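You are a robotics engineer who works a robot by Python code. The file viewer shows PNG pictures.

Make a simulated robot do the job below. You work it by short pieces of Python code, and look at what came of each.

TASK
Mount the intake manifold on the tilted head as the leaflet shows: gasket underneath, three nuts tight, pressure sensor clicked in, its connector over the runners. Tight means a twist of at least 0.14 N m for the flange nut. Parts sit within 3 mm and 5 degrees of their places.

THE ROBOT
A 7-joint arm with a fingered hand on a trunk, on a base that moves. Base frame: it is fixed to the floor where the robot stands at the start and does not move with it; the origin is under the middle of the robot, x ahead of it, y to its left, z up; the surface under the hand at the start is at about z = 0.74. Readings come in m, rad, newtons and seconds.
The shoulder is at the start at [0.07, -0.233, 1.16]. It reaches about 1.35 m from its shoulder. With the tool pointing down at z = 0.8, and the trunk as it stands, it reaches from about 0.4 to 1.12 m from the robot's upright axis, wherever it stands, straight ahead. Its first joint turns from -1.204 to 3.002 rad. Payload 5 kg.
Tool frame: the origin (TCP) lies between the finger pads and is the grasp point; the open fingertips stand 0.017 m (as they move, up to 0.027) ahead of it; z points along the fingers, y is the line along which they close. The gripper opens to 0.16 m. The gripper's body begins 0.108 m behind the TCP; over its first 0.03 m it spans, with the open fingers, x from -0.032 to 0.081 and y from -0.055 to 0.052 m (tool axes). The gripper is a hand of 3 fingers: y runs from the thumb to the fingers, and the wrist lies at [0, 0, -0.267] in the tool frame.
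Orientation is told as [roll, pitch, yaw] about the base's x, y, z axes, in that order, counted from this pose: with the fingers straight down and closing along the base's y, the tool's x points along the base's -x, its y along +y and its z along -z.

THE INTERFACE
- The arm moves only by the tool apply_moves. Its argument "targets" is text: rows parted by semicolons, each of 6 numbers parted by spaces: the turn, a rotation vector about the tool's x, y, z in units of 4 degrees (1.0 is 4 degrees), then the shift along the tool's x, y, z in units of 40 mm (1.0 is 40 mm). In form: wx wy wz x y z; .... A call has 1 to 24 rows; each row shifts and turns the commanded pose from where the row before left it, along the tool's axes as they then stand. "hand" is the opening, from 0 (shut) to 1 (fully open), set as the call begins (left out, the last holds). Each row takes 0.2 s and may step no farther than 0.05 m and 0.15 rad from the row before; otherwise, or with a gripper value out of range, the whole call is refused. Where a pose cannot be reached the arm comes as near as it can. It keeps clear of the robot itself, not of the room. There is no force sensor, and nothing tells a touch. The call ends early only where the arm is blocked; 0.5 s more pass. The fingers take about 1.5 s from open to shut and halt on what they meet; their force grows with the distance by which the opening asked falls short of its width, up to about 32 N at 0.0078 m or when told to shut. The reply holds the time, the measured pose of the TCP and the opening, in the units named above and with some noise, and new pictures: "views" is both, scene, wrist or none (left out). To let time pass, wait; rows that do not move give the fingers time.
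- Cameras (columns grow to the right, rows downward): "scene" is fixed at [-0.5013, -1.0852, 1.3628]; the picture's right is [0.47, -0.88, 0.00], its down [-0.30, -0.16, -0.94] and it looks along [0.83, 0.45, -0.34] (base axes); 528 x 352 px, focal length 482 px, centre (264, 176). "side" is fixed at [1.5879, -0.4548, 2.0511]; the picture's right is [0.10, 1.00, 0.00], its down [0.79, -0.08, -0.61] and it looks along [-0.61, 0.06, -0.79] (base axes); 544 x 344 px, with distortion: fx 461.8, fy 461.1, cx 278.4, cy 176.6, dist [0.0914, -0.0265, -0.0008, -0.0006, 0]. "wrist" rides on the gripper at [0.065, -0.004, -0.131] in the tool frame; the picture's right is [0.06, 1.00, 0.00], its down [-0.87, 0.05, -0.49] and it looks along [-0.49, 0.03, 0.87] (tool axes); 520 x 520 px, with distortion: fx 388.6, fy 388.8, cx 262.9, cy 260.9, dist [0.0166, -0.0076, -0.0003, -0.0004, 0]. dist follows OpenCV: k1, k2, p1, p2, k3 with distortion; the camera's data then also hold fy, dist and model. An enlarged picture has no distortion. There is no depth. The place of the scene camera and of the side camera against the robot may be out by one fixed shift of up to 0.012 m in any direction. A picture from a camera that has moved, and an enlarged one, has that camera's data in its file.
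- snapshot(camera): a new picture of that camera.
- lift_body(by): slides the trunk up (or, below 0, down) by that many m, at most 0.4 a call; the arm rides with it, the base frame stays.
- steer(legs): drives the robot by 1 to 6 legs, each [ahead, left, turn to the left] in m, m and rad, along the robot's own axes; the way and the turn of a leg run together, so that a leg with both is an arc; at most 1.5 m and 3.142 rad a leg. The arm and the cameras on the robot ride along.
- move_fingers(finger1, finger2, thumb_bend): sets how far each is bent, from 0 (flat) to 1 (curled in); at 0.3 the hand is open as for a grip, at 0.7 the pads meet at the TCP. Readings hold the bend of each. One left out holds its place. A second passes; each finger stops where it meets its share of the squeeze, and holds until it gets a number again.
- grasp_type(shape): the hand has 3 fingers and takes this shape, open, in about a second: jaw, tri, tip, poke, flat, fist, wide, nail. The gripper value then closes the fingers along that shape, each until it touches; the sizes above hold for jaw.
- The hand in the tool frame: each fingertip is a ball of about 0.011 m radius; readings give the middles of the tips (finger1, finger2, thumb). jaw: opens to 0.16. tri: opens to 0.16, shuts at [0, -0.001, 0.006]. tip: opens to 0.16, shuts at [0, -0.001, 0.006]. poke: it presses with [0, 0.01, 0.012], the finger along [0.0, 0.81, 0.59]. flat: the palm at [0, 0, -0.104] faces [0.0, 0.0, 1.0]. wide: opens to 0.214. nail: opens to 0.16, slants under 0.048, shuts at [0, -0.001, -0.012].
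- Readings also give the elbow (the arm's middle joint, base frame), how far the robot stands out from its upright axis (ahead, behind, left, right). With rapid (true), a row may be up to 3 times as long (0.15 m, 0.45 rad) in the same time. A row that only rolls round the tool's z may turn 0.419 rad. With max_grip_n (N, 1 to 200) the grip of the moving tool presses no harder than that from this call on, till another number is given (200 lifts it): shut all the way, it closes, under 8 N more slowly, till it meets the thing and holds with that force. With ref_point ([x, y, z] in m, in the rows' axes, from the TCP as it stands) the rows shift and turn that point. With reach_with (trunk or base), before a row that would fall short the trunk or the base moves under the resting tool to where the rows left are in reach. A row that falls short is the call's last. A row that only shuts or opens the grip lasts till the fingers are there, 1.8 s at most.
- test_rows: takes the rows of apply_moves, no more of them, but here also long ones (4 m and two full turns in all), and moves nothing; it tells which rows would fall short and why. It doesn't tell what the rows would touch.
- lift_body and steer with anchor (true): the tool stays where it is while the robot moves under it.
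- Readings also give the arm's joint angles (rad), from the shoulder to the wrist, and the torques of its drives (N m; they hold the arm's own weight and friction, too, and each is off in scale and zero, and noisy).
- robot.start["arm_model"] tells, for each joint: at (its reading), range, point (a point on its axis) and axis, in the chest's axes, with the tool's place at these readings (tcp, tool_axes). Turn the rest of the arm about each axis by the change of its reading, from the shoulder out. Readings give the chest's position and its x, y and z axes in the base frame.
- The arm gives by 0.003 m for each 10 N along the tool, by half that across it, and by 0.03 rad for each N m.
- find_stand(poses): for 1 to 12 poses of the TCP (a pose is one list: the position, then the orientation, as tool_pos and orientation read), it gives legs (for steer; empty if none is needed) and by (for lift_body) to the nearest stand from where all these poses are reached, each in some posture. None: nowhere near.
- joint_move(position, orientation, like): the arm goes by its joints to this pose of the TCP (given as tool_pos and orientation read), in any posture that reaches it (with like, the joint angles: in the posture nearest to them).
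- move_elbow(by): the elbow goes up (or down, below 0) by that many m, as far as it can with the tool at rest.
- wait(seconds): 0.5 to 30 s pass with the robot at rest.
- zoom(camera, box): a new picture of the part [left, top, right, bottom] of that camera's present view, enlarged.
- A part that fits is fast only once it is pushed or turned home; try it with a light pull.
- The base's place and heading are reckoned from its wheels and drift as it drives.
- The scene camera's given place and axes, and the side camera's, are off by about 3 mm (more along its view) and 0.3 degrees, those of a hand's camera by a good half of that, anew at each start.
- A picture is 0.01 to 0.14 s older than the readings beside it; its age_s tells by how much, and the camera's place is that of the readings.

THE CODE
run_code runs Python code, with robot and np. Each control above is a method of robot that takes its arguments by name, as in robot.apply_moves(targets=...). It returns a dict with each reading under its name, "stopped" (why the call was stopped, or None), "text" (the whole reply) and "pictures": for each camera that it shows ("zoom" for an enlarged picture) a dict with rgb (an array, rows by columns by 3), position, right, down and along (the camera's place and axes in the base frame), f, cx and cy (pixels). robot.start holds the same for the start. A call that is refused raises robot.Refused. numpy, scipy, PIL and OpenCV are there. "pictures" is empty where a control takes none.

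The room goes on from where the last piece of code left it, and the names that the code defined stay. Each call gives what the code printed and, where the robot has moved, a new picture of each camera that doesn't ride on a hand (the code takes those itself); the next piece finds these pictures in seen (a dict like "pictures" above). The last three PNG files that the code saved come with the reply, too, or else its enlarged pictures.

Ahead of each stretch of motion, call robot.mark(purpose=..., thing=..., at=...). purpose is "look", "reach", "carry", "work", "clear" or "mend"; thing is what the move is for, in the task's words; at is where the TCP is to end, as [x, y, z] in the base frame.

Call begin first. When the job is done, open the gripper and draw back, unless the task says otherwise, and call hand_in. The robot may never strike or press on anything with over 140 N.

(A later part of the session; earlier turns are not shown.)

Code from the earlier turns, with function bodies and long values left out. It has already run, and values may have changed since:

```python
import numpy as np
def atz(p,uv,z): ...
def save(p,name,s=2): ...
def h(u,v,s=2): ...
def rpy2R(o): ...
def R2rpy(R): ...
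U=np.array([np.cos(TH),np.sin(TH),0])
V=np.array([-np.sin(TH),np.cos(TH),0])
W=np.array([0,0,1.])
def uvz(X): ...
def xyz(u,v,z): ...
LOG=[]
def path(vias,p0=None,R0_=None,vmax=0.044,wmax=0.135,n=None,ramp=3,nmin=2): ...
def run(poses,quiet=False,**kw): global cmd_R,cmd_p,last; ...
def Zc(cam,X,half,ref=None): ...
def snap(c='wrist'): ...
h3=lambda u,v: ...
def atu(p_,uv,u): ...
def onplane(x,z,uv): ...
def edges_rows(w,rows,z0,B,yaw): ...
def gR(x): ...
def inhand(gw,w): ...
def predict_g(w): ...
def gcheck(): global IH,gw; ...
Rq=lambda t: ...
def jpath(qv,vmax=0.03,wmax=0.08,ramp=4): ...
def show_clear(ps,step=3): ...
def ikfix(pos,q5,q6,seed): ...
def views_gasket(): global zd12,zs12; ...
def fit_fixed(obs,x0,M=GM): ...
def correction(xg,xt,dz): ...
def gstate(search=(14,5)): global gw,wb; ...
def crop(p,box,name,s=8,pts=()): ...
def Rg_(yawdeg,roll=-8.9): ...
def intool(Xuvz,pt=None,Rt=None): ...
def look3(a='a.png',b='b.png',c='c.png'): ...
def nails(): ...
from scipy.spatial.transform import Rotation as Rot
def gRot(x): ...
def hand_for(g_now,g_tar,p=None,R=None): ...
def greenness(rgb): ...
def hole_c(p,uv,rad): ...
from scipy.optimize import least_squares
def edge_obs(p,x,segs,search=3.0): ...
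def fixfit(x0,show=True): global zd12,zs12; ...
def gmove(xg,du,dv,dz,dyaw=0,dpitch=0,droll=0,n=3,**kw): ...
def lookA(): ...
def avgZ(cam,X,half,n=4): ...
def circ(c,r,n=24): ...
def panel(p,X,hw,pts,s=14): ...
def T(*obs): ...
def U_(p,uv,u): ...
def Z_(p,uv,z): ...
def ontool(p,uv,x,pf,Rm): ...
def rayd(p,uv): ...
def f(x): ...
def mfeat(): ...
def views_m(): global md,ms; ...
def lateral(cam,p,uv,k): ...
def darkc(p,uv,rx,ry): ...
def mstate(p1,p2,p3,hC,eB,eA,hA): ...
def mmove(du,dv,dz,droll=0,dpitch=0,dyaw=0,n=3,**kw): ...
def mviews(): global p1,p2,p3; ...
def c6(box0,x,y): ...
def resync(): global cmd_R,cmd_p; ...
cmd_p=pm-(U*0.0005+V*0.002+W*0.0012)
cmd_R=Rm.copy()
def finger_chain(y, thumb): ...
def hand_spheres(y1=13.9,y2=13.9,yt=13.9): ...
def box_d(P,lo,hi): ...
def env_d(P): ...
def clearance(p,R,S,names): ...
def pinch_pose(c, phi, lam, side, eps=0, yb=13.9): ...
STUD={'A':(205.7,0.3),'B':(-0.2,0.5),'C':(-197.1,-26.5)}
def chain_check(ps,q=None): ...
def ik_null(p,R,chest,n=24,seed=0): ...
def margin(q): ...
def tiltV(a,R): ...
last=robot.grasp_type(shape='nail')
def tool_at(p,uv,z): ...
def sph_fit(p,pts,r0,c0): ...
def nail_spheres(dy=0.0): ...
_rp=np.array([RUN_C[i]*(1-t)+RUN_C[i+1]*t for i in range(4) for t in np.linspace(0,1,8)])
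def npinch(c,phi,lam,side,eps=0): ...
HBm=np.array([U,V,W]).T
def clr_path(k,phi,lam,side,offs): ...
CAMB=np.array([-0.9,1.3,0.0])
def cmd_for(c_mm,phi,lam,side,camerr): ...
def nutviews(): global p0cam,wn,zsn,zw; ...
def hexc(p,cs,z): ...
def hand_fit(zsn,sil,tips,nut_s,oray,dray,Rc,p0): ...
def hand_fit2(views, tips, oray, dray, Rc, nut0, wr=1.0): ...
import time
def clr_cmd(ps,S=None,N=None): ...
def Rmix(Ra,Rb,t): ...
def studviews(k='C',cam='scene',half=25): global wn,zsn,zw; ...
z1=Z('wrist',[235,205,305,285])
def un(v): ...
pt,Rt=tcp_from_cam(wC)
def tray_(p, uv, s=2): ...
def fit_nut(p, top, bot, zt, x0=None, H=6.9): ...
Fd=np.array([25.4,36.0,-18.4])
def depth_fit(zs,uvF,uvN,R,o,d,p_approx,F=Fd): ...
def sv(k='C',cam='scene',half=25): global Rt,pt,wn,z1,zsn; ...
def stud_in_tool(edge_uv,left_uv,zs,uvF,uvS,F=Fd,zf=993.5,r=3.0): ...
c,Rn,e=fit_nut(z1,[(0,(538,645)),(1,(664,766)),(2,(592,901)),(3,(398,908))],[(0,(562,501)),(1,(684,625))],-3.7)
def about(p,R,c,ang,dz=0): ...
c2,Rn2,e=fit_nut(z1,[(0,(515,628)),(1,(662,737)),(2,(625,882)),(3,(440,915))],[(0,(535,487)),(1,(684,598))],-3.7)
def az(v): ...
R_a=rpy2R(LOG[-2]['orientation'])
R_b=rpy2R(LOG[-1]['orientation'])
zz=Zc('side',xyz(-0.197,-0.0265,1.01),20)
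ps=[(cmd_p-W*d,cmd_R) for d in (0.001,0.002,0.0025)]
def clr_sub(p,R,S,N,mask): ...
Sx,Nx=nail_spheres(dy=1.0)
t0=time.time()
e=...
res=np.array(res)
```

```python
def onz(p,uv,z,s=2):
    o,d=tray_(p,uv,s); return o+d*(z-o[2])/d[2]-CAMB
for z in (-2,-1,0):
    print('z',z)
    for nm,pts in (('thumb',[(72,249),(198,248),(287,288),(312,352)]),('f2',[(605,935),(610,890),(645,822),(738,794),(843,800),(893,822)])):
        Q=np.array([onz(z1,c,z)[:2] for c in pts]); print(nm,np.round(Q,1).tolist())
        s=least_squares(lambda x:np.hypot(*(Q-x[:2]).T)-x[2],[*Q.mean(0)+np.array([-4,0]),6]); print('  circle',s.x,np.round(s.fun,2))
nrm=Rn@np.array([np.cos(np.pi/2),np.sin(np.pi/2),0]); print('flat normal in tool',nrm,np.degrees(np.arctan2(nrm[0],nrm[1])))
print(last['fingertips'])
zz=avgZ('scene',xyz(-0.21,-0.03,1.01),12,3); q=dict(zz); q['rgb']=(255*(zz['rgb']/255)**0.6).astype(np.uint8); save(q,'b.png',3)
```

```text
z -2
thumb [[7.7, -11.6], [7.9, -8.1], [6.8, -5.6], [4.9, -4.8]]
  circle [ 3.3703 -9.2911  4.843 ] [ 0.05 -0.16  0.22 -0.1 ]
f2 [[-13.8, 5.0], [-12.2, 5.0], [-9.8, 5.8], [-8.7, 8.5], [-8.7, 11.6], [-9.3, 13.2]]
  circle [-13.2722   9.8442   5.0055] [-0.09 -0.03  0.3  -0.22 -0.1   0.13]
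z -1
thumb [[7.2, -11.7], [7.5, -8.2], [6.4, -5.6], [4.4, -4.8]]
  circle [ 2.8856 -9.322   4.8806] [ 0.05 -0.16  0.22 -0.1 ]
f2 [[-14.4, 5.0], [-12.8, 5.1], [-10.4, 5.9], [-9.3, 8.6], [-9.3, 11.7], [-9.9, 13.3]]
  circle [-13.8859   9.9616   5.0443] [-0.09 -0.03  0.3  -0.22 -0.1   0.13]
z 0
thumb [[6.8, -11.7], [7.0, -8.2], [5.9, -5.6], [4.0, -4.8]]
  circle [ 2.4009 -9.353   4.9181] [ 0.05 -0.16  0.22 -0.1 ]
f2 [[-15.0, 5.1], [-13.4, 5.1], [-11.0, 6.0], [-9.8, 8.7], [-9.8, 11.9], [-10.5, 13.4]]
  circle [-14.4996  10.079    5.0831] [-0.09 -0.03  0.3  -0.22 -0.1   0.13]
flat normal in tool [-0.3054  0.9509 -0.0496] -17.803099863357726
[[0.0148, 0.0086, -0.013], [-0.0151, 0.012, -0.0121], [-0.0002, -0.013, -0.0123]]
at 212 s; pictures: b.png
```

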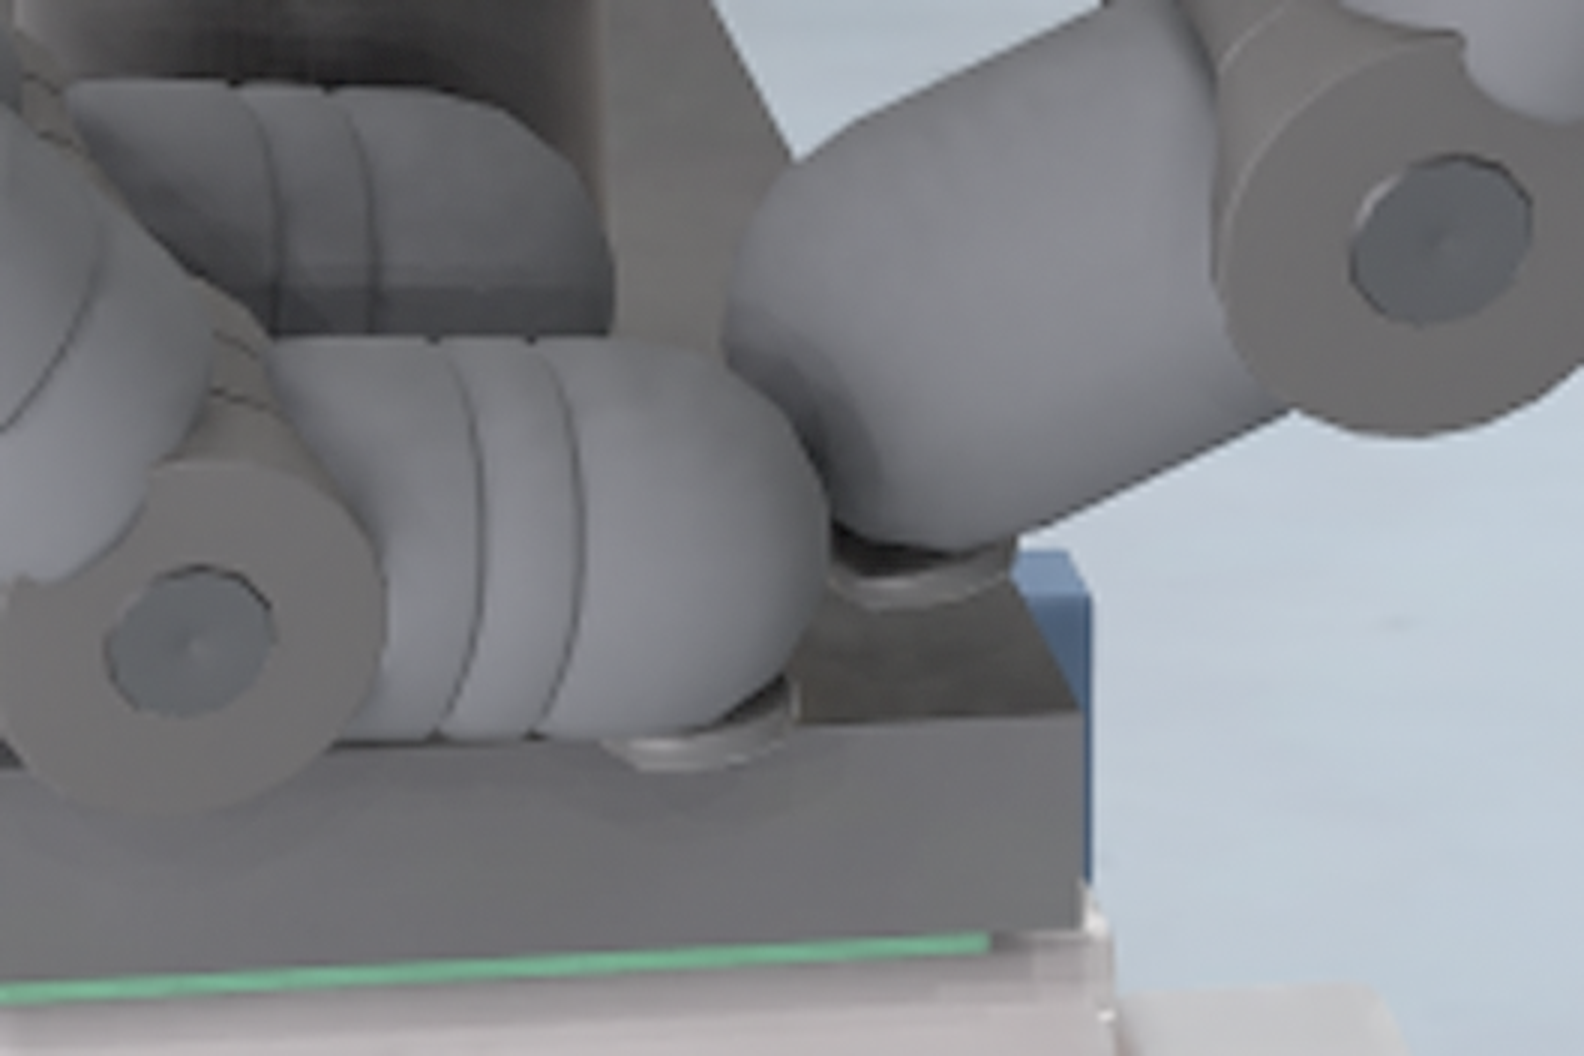

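```python
TH_P=np.radians(16)
def npinch(c,phi,lam,side,eps=0):
    m=np.array([7.5*side,-0.2,-1.0]); e1=np.array([side*np.sin(TH_P),np.cos(TH_P),0]); e3=np.array([0,0,1.]); Tt=np.array([e1,np.cross(e3,e1),e3]).T
    ph,la,ep=np.radians([phi,lam,eps])
    w1=np.array([np.cos(ph)*np.cos(ep),np.sin(ph)*np.cos(ep),np.sin(ep)]); w3=np.array([0,0,-1.])+w1*w1[2]; w3/=np.linalg.norm(w3)
    w3=Rot.from_rotvec(w1*la).apply(w3); Tw=np.array([w1,np.cross(w3,w1),w3]).T
    R=Tw@Tt.T; return np.array(c)-R@m,R
def nail_spheres(y1=12.2,y2=12.2,yt=13.1):
    S=[];names=[]
    for nm,x,y,sg,z0,rad in (('f1',15,y1,1,-12.4,(10.5,10.7,12.5,13)),('f2',-15,y2,1,-12.4,(10.5,10.7,12.5,13)),('th',0,yt,-1,-12.9,(11.5,11.7,14,15))):
        ch=np.array([(y,z0),(y+25.5,z0-5.6),(54.5+0.6*y,z0-40.3),(37.3,-110)])
        for i in range(3):
            for t in np.linspace(0,1,9)[:-1]:
                a=ch[i]*(1-t)+ch[i+1]*t
                S.append([x,sg*a[0],a[1],rad[i]*(1-t)+rad[i+1]*t]); names.append(nm+str(i))
        for dx in (-6,0,6):
            for yy,zz in ((-6.8,-1),(3,-2)): S.append([x+dx,sg*(y+yy),zz,0.8]); names.append(nm+'n')
    S0,N0=hand_spheres()
    for s_,n_ in zip(S0,N0):
        if n_ in ('palm','cam','box','wrist'): S.append(list(s_)); names.append(n_)
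    return np.array(S,float),names
Sp,Np=nail_spheres(12.2,8.6,13.1); Sm,Nm=nail_spheres(8.6,12.2,13.1); SS={1:(Sp,Np),-1:(Sm,Nm)}
def table(k,side,phis,lams,z=1010.5,eps=0):
    print(k,'side',side,'lams',lams)
    for phi in phis:
        row=[]
        for lam in lams:
            p,R=npinch((*STUD[k],z),phi,lam,side,eps); cc=clearance(p,R,*SS[side]); row.append('%5.1f %s/%-4s'%(cc[0],cc[1][:3],cc[2][:4]))
        print('%4d'%phi,'|'.join(row))
table('A',1,range(100,181,10),(-30,-20,-10,0,10,20,30))
table('A',-1,range(90,171,10),(-30,-20,-10,0,10,20,30))
table('B',1,range(-10,21,5),(-70,-60,-50,-40,-30),1012.5)
table('B',-1,range(-20,11,5),(-70,-60,-50,-40,-30),1012.5)
for side,lam in ((1,20),(-1,20)):
    p,R=npinch((0,0,0),150,lam,side); print(side,lam,'idle nail z',(p+R@np.array([-15*side,5,-1]))[2],'rpy',np.degrees(R2rpy(HBm@R)))
```

```text
A side 1 lams (-30, -20, -10, 0, 10, 20, 30)
 100 -37.8 ple/th2 |-37.6 ple/th2 |-39.1 ple/th2 |-37.9 ple/th2 |-31.0 ple/th2 | -8.6 ple/th1 | -0.3 ple/th1 
 110 -34.9 ple/th2 |-36.3 ple/th2 |-39.2 ple/th2 |-37.6 ple/th2 | -7.3 ple/th1 |  0.6 ple/th1 |  2.2 fla/f2n 
 120 -34.3 ple/cam |-34.9 ple/th2 |-39.2 ple/th2 |-10.3 ple/th2 |  2.0 ple/th1 |  5.1 fla/f2n |  2.0 fla/f2n 
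 130 -30.4 ple/cam |-34.6 ple/th2 |-24.1 ple/th2 | -3.6 ple/th2 |  7.9 fla/f2n |  4.1 fla/f2n |  0.4 fla/f2n 
 140 -26.7 ple/th2 |-35.6 ple/th2 |-10.8 ple/th2 |  2.5 ple/th2 |  7.9 fla/f2n |  4.4 fla/f20 |  0.2 fla/f20 
 150 -27.7 ple/th2 |-12.1 ple/th2 | -3.6 ple/th2 |  3.2 run/f10 |  5.4 run/f10 |  3.3 fla/f2n | -0.1 fla/f2n 
 160 -15.4 ple/palm| -9.4 ple/palm| -3.2 run/f10 | -0.8 run/f10 |  1.6 run/f10 |  3.2 fla/f2n | -0.4 fla/f2n 
 170 -20.1 ple/f12 |-11.6 run/f11 | -8.4 run/f10 | -5.8 run/f10 | -3.2 run/f10 | -0.9 run/f10 |  0.3 fla/f2n 
 180 -26.5 ple/f12 |-19.2 run/f11 |-14.7 run/f11 |-11.5 run/f10 | -8.9 run/f10 | -6.5 run/f10 | -4.3 run/f10 
A side -1 lams (-30, -20, -10, 0, 10, 20, 30)
  90 -36.1 ple/th2 |-37.2 ple/th2 |-38.0 ple/th2 |-37.8 ple/th2 | -8.2 ple/th2 | -1.3 run/f1n |  0.6 run/f1n 
 100 -38.8 ple/th2 |-39.4 ple/th2 |-38.0 ple/th2 |-19.9 ple/th2 | -5.1 run/f10 | -2.3 run/f10 |  1.1 run/f1n 
 110 -36.6 ple/th2 |-39.3 ple/th2 |-37.5 ple/th2 | -9.4 run/f10 | -6.8 run/f10 | -3.5 run/f10 | -0.5 run/f1n 
 120 -34.1 ple/th2 |-39.4 ple/th2 |-21.2 ple/th2 |-12.5 run/f10 | -9.8 run/f10 | -6.2 run/f10 | -1.9 run/f10 
 130 -33.2 ple/th2 |-33.1 ple/th2 |-18.6 run/f10 |-16.5 run/f10 |-13.6 run/f10 | -9.9 run/f10 | -4.9 run/f10 
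 140 -34.1 ple/th2 |-24.6 run/f10 |-23.2 run/f10 |-21.3 run/f10 |-18.5 run/f11 |-14.3 run/f10 | -8.7 run/f10 
 150 -34.7 ple/f12 |-24.4 ple/f12 |-24.7 run/f11 |-24.6 run/f11 |-22.7 run/f11 |-18.6 run/f11 |-13.0 run/f11 
 160 -28.3 ple/f12 |-33.9 ple/f12 |-23.4 run/f12 |-25.7 run/f11 |-25.9 run/f11 |-20.9 run/f11 |-15.9 run/f11 
 170 -28.7 ple/f22 |-35.8 ple/f12 |-27.1 ple/f12 |-26.3 run/f12 |-26.2 run/f11 |-23.9 run/f11 |-17.9 run/f11 
B side 1 lams (-70, -60, -50, -40, -30)
 -10  -5.6 run/f11 | -7.3 run/f11 | -9.1 run/f11 |-13.5 run/f21 |-19.0 run/f21 
  -5  -2.1 run/f11 | -3.8 run/f11 | -6.7 run/f21 |-11.6 run/f21 |-17.7 run/f21 
   0   1.5 run/f11 | -1.2 run/f21 | -5.2 run/f21 | -9.9 run/f21 |-15.8 run/f21 
   5  -0.9 run/th1 | -1.6 run/th1 | -3.8 run/f21 | -8.5 run/f21 |-14.1 run/f21 
  10  -4.6 run/th1 | -5.3 run/th1 | -6.4 run/th1 | -8.0 run/th1 |-12.5 run/f21 
  15  -8.3 run/th1 | -9.0 run/th1 |-10.0 run/th1 |-11.6 run/th1 |-13.2 run/th1 
  20 -12.0 run/th1 |-12.7 run/th1 |-13.5 run/th1 |-15.0 run/th1 |-16.4 run/th1 
B side -1 lams (-70, -60, -50, -40, -30)
 -20 -11.9 fla/f11 |-11.6 run/f21 |-12.4 run/f21 |-13.7 run/f21 |-15.3 run/f21 
 -15  -9.8 fla/f10 | -8.1 run/f21 | -9.0 run/f21 |-10.5 run/f21 |-12.0 run/f21 
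 -10  -9.2 fla/f10 | -6.3 fla/f10 | -5.5 run/f21 | -7.1 run/f21 | -8.8 run/f21 
  -5  -8.8 fla/f10 | -6.4 fla/f1n | -3.2 fla/f1n | -3.5 run/f21 | -5.4 run/f21 
   0  -8.6 fla/f10 | -6.5 fla/f1n | -3.5 fla/f1n | -5.7 run/th1 | -8.4 run/th1 
   5  -8.4 fla/f10 | -6.5 fla/f1n | -6.7 run/th1 | -9.1 run/th1 |-11.8 run/th1 
  10  -8.5 fla/f10 | -8.4 run/th1 |-10.2 run/th1 |-12.4 run/th1 |-15.4 run/th1 
1 20 idle nail z -7.887566763212412 rpy [-5.729  19.1942 80.2305]
-1 20 idle nail z 7.887566763212412 rpy [  5.729   19.1942 114.1695]
at 212 s; pictures: none, as the robot has not moved
```

```python
p0=cmd_p.copy(); R0=cmd_R.copy()
p1,R1n=npinch((0,0,0),151.6,8,1); R1b=HBm@R1n; print(np.degrees(R2rpy(R1b)))
pe=xyz(-0.262,-0.018,1.012)
ps=[(p0,R0),(p0,R0),(p0,R0)]+path([(p0+W*0.010-U*0.002,R0),(p0+W*0.017-U*0.022+V*0.004,R0),(pe,Rmix(R0,R1b,0.15))],vmax=0.016,ramp=2)
S3,N3=nail_spheres(14.5,14.5,16)
print([round(c[0],1) for c in clr_cmd(ps,S3,N3)])
robot.mark(purpose='clear',thing='flange nut',at=[float(x) for x in pe])
run(ps,hand=0.008/0.16)
wn=snap('wrist'); save(wn,'c.png',2)
z1=Zc('wrist',xyz(-0.180,-0.02,0.997),75); q=dict(z1); q['rgb']=(255*(z1['rgb']/255)**0.6).astype(np.uint8); save(q,'a.png',2)
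zsn=avgZ('scene',xyz(-0.197,-0.015,1.014),22,3); q=dict(zsn); q['rgb']=(255*(zsn['rgb']/255)**0.7).astype(np.uint8); save(q,'b.png',3)
```

```text
[-10.432   16.5453  37.4299]
[np.float64(2.3), np.float64(2.3), np.float64(2.3), np.float64(2.7), np.float64(8.9), np.float64(21.6), np.float64(27.7), np.float64(32.3), np.float64(36.9), np.float64(38.5)]
Traceback (most recent call last):
  File "code158", line 8, in <module>
    run(ps,hand=0.008/0.16)
    ~~~^^^^^^^^^^^^^^^^^^^^
  File "code11", line 43, in run
    r=robot.apply_moves(targets=fmt(rows_from(ch,cmd_p,cmd_R)),**kw)
                                    ~~~~~~~~~^^^^^^^^^^^^^^^^
  File "code11", line 11, in rows_from
    rows.append(np.r_[w/D(4),s/0.04]); p,R=pn,Rn
                        ~^^^
TypeError: 'numpy.ndarray' object is not callable
at 212 s; pictures: none, as the robot has not moved
```

```python
D=np.radians; R0=np.diag([-1.,1,-1])
print(np.degrees(R2rpy(cmd_R)), np.degrees(R2rpy(R1b)))
import types,dis
g=globals(); used={}
for k,f in list(g.items()):
    if isinstance(f,types.FunctionType) and f.__globals__ is g:
        def names(co):
            s={i.argval for i in dis.get_instructions(co) if i.opname=='LOAD_GLOBAL'}
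            for c_ in co.co_consts:
                if isinstance(c_,types.CodeType): s|=names(c_)
            return s
        for n in names(f.__code__):
            if n in g: used.setdefault(n,[]).append(k)
print({n:type(g[n]).__name__ for n in sorted(used) if not isinstance(g[n],(types.FunctionType,types.ModuleType))})
```

```text
[ -6.3864 -11.3468  43.8351] [-2.2184  7.6882 82.6509]
{'AM': 'dict', 'AX': 'ndarray', 'CAMB': 'ndarray', 'D': 'ufunc', 'GM': 'dict', 'HALF': 'ndarray', 'HB': 'ndarray', 'HBm': 'ndarray', 'IH': 'tuple', 'LOG': 'list', 'MID': 'ndarray', 'Mpos': 'ndarray', 'Mrot': 'ndarray', 'N2': 'list', 'O': 'ndarray', 'OBS': 'dict', 'OFF': 'ndarray', 'OFFC': 'ndarray', 'PORT_A': 'list', 'PT': 'ndarray', 'PchipInterpolator': 'type', 'R0': 'ndarray', 'RN': 'ndarray', 'RNG': 'ndarray', 'Rflip': 'ndarray', 'Ro': 'type', 'Rot': 'type', 'Rt': 'ndarray', 'S2': 'ndarray', 'SEG': 'list', 'SS': 'dict', 'ST': 'dict', 'STS': 'dict', 'STUD': 'dict', 'Slerp': 'type', 'TH': 'float64', 'TH_P': 'float64', 'U': 'ndarray', 'V': 'ndarray', 'W': 'ndarray', '_rp': 'ndarray', 'cmd_R': 'ndarray', 'cmd_p': 'ndarray', 'corn': 'ndarray', 'gw': 'ndarray', 'last': 'dict', 'md': 'dict', 'ms': 'dict', 'p0cam': 'dict', 'p1': 'ndarray', 'p2': 'dict', 'p3': 'dict', 'pt': 'ndarray', 'q0': 'ndarray', 'qe': 'ndarray', 'qs': 'ndarray', 'rad': 'list', 'robot': 'Robot', 'wb': 'dict', 'wn': 'dict', 'z1': 'dict', 'zd12': 'dict', 'zs12': 'dict', 'zsn': 'dict', 'zw': 'dict'}
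at 212 s; pictures: none, as the robot has not moved
```

```python
pa=cmd_p.copy(); Ra=cmd_R.copy()
pe=xyz(-0.262,-0.018,1.012)
ps=[(pa,Ra),(pa,Ra),(pa,Ra)]+path([(pa+W*0.010-U*0.002,Ra),(pa+W*0.017-U*0.022+V*0.004,Ra),(pe,Rmix(Ra,R1b,0.15))],vmax=0.016,ramp=2)
robot.mark(purpose='clear',thing='flange nut',at=[float(x) for x in pe])
run(ps,hand=0.008/0.16)
def gam(p,name,s,g=0.7):
    q=dict(p); q['rgb']=(255*(np.asarray(p['rgb'],float)/255)**g).astype(np.uint8); save(q,name,s)
wn=snap('wrist'); gam(wn,'c.png',2)
z1=Zc('wrist',xyz(-0.180,-0.02,0.997),75); gam(z1,'a.png',2,0.6)
zsn=avgZ('scene',xyz(-0.197,-0.015,1.014),22,3); gam(zsn,'b.png',3)
```

```text
t 214.6 stopped None uvz [-0.2627 -0.0147  1.0107] rpy [-6.82 -8.54 49.73] w 0.0074 | err mm [-0.66  3.34 -1.3 ] deg [-0.02 -0.27  0.04]
   q [0.97, 1.82, -1.567, 2.288, -0.833, -0.295, -0.517] elbow [-0.0136, -0.7884, 1.5891] trunk [-0.923, 0.017]
   tips [[0.0146, 0.0137, -0.0121], [-0.0145, 0.0154, -0.0112], [0.0005, -0.0157, -0.0129]] tau [5.91, 23.59, 15.49, 5.07, 1.0, -0.23, -0.02]
at 215 s; pictures: scene, side, c.png, a.png, b.png
```

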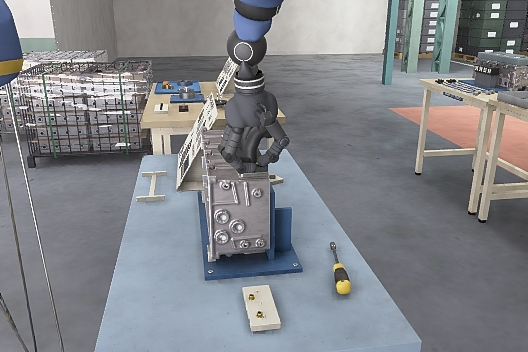

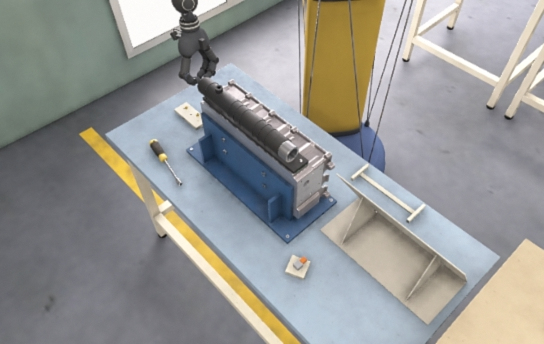

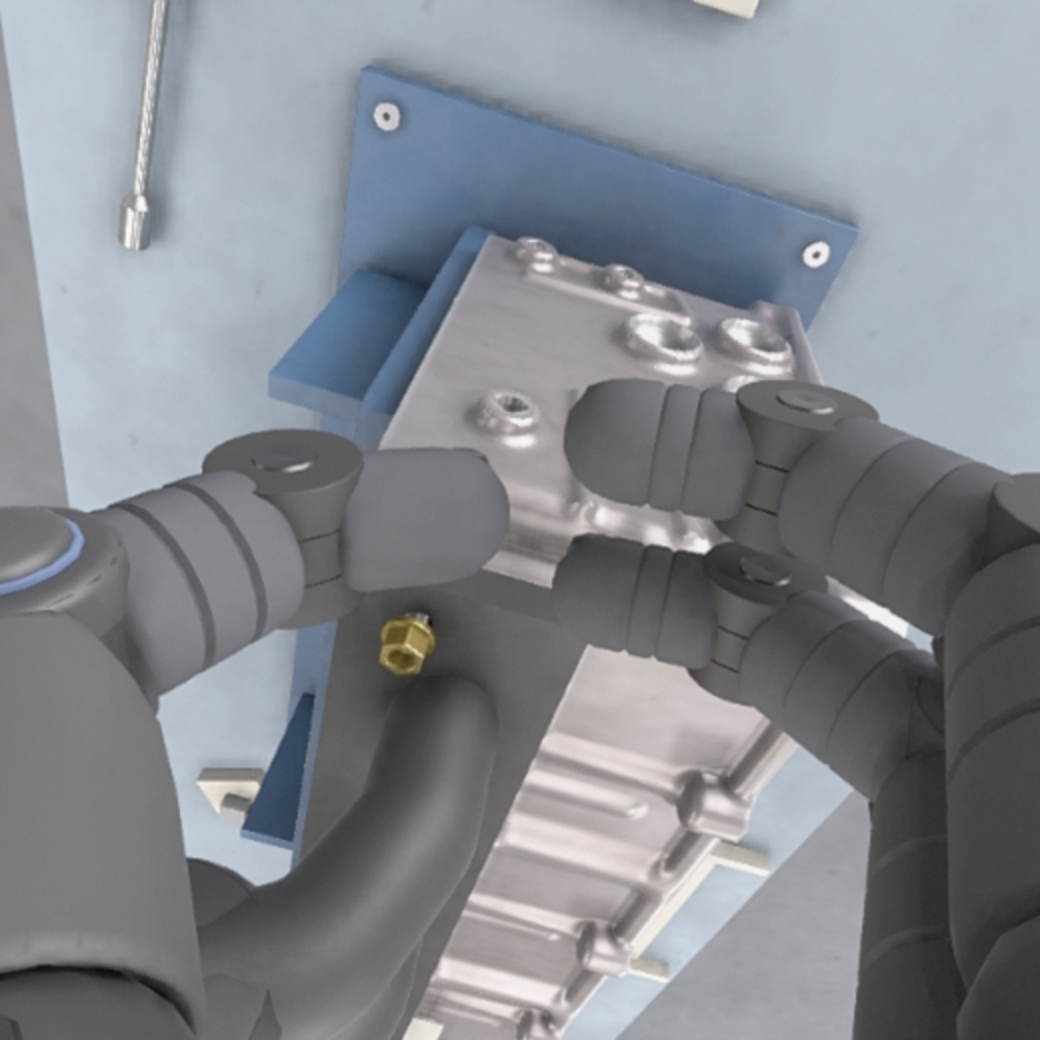

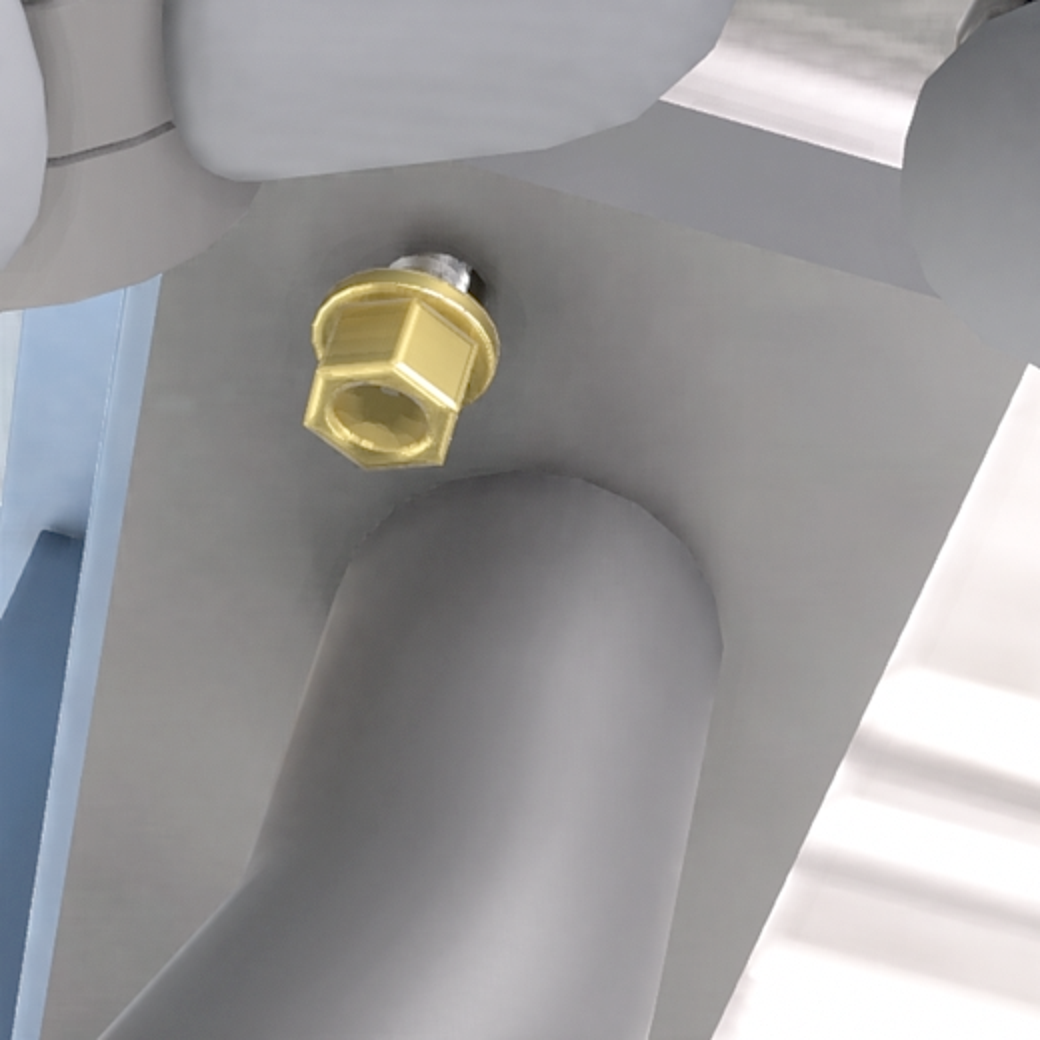

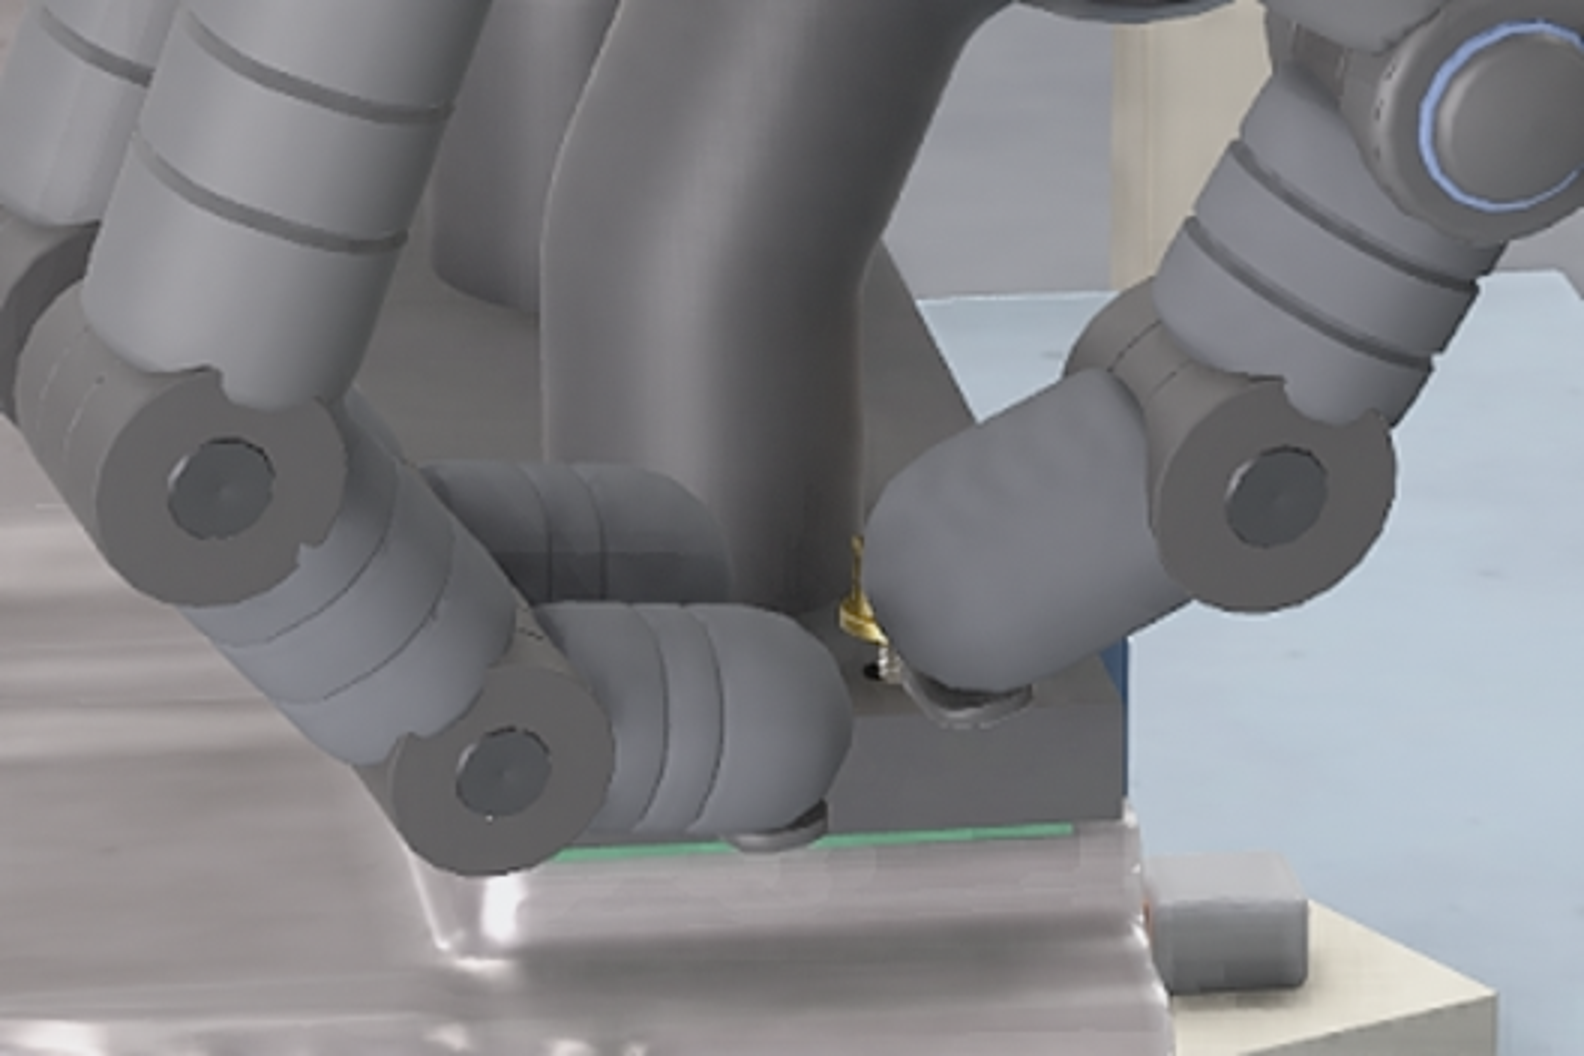

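```python
pts=[(350,562),(380,522),(420,492),(470,477),(530,473),(585,481),(640,505),(690,550),(715,595),(722,650)]
for zf in (993.5,):
    Q=np.array([uvz(atz(z1,h(*c),zf/1000))[:2] for c in pts])*1000
    hx,an=hexc(z1,[(315,372),(397,368),(458,412),(443,463),(362,468),(305,425)],(zf+13.6)/1000); print('nut',hx,an)
    Q=Q-hx[:2]+np.array(STUD['C']); print(np.round(Q,1).tolist())
    s=least_squares(lambda x:(np.hypot((Q[:,0]-x[0])/x[2],(Q[:,1]-x[1])/x[3])-1)*17,[-159,-11,21,15.5]); print(s.x,np.round(s.fun,2))
    s=least_squares(lambda x:(np.hypot((Q[:,0]+159)/x[1],(Q[:,1]-x[0])/x[2])-1)*17,[-11,21,15.5]); print(s.x,np.round(s.fun,2))
    print('flange front',np.round(np.array([uvz(atz(z1,h(*c),zf/1000))[:2] for c in ((1030,367),(715,1035),(160,275),(42,1035),(500,175),(935,298))])*1000-hx[:2]+np.array(STUD['C']),1).tolist())
# runner's front and rear silhouettes in the scene picture
for c in ((545,450),(541,300),(550,200),(575,120),(610,10),(862,500),(860,300),(880,235),(930,120),(985,20)):
    print(c,np.round(uvz(atu(zsn,h3(*c),-0.159))*1000,1))
```

```text
nut [-199.2985  -31.6246    5.712 ] -0.973701961556803
[[-162.6, -26.9], [-168.6, -25.4], [-173.5, -22.9], [-176.9, -19.5], [-179.3, -15.1], [-180.2, -10.9], [-179.2, -6.2], [-175.6, -1.3], [-171.0, 1.9], [-164.5, 4.1]]
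[-159.3574  -11.2407   20.77     15.8363] [ 0.03 -0.03  0.11 -0.1  -0.13  0.04  0.1   0.02 -0.   -0.05]
[-11.2385  21.1454  15.902 ] [ 0.01 -0.02  0.13 -0.09 -0.13  0.03  0.09  0.03  0.02 -0.06]
flange front [[-205.6, 17.1], [-108.0, 17.4], [-189.8, -45.8], [-75.5, -45.2], [-209.5, -23.4], [-209.6, 8.7]]
(545, 450) [-159.     4.7 1011.1]
(541, 300) [-159.     4.8 1026.7]
(550, 200) [-159.     3.8 1036.9]
(575, 120) [-159.     1.2 1045. ]
(610, 10) [-159.    -2.4 1056.1]
(862, 500) [-159.   -27.2 1004.2]
(860, 300) [-159.   -27.1 1025.2]
(880, 235) [-159.   -29.1 1031.8]
(930, 120) [-159.   -34.2 1043.5]
(985, 20) [-159.   -39.7 1053.5]
at 215 s; pictures: none, as the robot has not moved
```

```python
_el=np.array([(21*np.cos(a),16*np.sin(a)) for a in np.linspace(0,np.pi/2,40)])
_rq=np.array([(-11.2,z) for z in np.arange(999,1027,1.0)]+[tuple(x) for x in np.array([np.interp(np.linspace(0,5,70),range(6),c) for c in ([-11.2,-12.3,-16,-21.5,-34,-50],[1027,1034,1046,1058,1077,1086])]).T])
def env_d(P):
    out={}
    out['flange']=box_d(P,(-209.5,-46,987),(218.5,17.4,999))
    out['head']=np.minimum(box_d(P,(-222,-47,760),(232,97,978)),box_d(P,(-228,78,760),(238,108,990)))
    out['pad']=box_d(P,(-222,-47,900),(232,22,986))
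    du=np.maximum(np.maximum(-176-P[:,0],P[:,0]-219),0); dr=np.hypot(P[:,1]+53,P[:,2]-1087)-26.5
    out['plenum']=np.where(du>0,np.hypot(du,np.maximum(dr,0)),dr)
    d2=np.min(np.hypot(P[:,1,None]-_rq[None,:,0],P[:,2,None]-_rq[None,:,1]),1)
    du=np.min(np.abs(P[:,0,None]-np.array([-159.2,-53,53,159])[None]),1)
    dd=np.min(np.hypot(du[:,None]-_el[None,:,0],d2[:,None]-_el[None,:,1]),1)
    out['runner']=np.where((du/21)**2+(d2/16)**2<1,-dd,dd)
    out['boss']=box_d(P,(-104,-65,1110),(-80,-41,1125))
    out['leaflet']=box_d(P,(310,30,740),(730,110,1011))
    out['plate']=box_d(P,(-200,-62,740),(215,-47,935))
    return out
def searchB(fw=0,z=1012.5):
    out=[]
    for side in (1,-1):
        S_,N_=SS[side]; idle='f2' if side==1 else 'f1'; m_no=np.array([not n.startswith(idle) for n in N_])
        for phi in list(np.arange(-20,21,2.5))+list(np.arange(160,201,2.5)):
            for la in (30,40,50,60,70):
                lam=-la if phi<90 else la
                for eps in (-15,-7.5,0,7.5,15):
                    p,R=npinch((STUD['B'][0],STUD['B'][1]+fw,z),phi,lam,side,eps)
                    dd=np.min(list(env_d(p+S_[:,:3]@R.T).values()),0)-S_[:,3]
                    out.append((dd.min(),dd[m_no].min(),side,phi,la,eps))
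    return np.array(out)
for fw in (0,1.8):
    rB=searchB(fw)
    for la in (30,40,50,60,70):
        rr=rB[rB[:,4]==la]; r0_=rr[rr[:,5]==0]
        print(fw,la,'all eps0',np.round(r0_[np.argmax(r0_[:,0])],1),'all',np.round(rr[np.argmax(rr[:,0])],1),'noidle',np.round(rr[np.argmax(rr[:,1])],1))
```

```text
0 30 all eps0 [-4.1 -4.1 -1.  -5.  30.   0. ] all [ -2.3  -2.3  -1.  180.   30.   15. ] noidle [ -2.3  -2.3  -1.  180.   30.   15. ]
0 40 all eps0 [-2.2 -2.2 -1.  -5.  40.   0. ] all [ -0.  -0.  -1. 180.  40.  15.] noidle [ -0.  -0.  -1. 180.  40.  15.]
0 50 all eps0 [-2.2 -1.7  1.   5.  50.   0. ] all [ 0.2  0.2  1.   0.  50.   7.5] noidle [ -3.5   1.    1.  185.   50.   15. ]
0 60 all eps0 [ 1.2  1.3  1.   2.5 60.   0. ] all [ 1.8  1.8  1.   0.  60.   7.5] noidle [-5.8  2.  -1.  -2.5 60.  -7.5]
0 70 all eps0 [ 2.  2.  1.  0. 70.  0.] all [ 2.  2.  1.  0. 70.  0.] noidle [ -8.6   2.1   1.  182.5  70.    0. ]
1.8 30 all eps0 [-2.4 -2.4 -1.  -5.  30.   0. ] all [ -0.6  -0.6  -1.  180.   30.   15. ] noidle [ -0.6  -0.6  -1.  180.   30.   15. ]
1.8 40 all eps0 [-0.6 -0.6 -1.  -5.  40.   0. ] all [  1.7   1.7  -1.  180.   40.   15. ] noidle [  1.7   1.7  -1.  180.   40.   15. ]
1.8 50 all eps0 [-1.2  0.   1.   5.  50.   0. ] all [ 1.8  1.8  1.   0.  50.   7.5] noidle [-2.1  2.4 -1.  -2.5 50.  -7.5]
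1.8 60 all eps0 [ 2.3  2.8  1.   2.5 60.   0. ] all [ 2.6  2.6  1.   0.  60.   7.5] noidle [ -4.5   3.4   1.  182.5  60.   -7.5]
1.8 70 all eps0 [ 2.   2.   1.  -2.5 70.   0. ] all [ 2.   2.   1.  -2.5 70.   0. ] noidle [ -6.7   2.1   1.  180.   70.    0. ]
at 215 s; pictures: none, as the robot has not moved
```

```python
za=avgZ('scene',xyz(-0.405,0.005,0.76),24,3); gam(za,'a.png',3,0.9)
zb=avgZ('side',xyz(-0.405,0.005,0.76),14,3); gam(zb,'b.png',3,0.9)
```

```text
at 215 s; pictures: a.png, b.png
```

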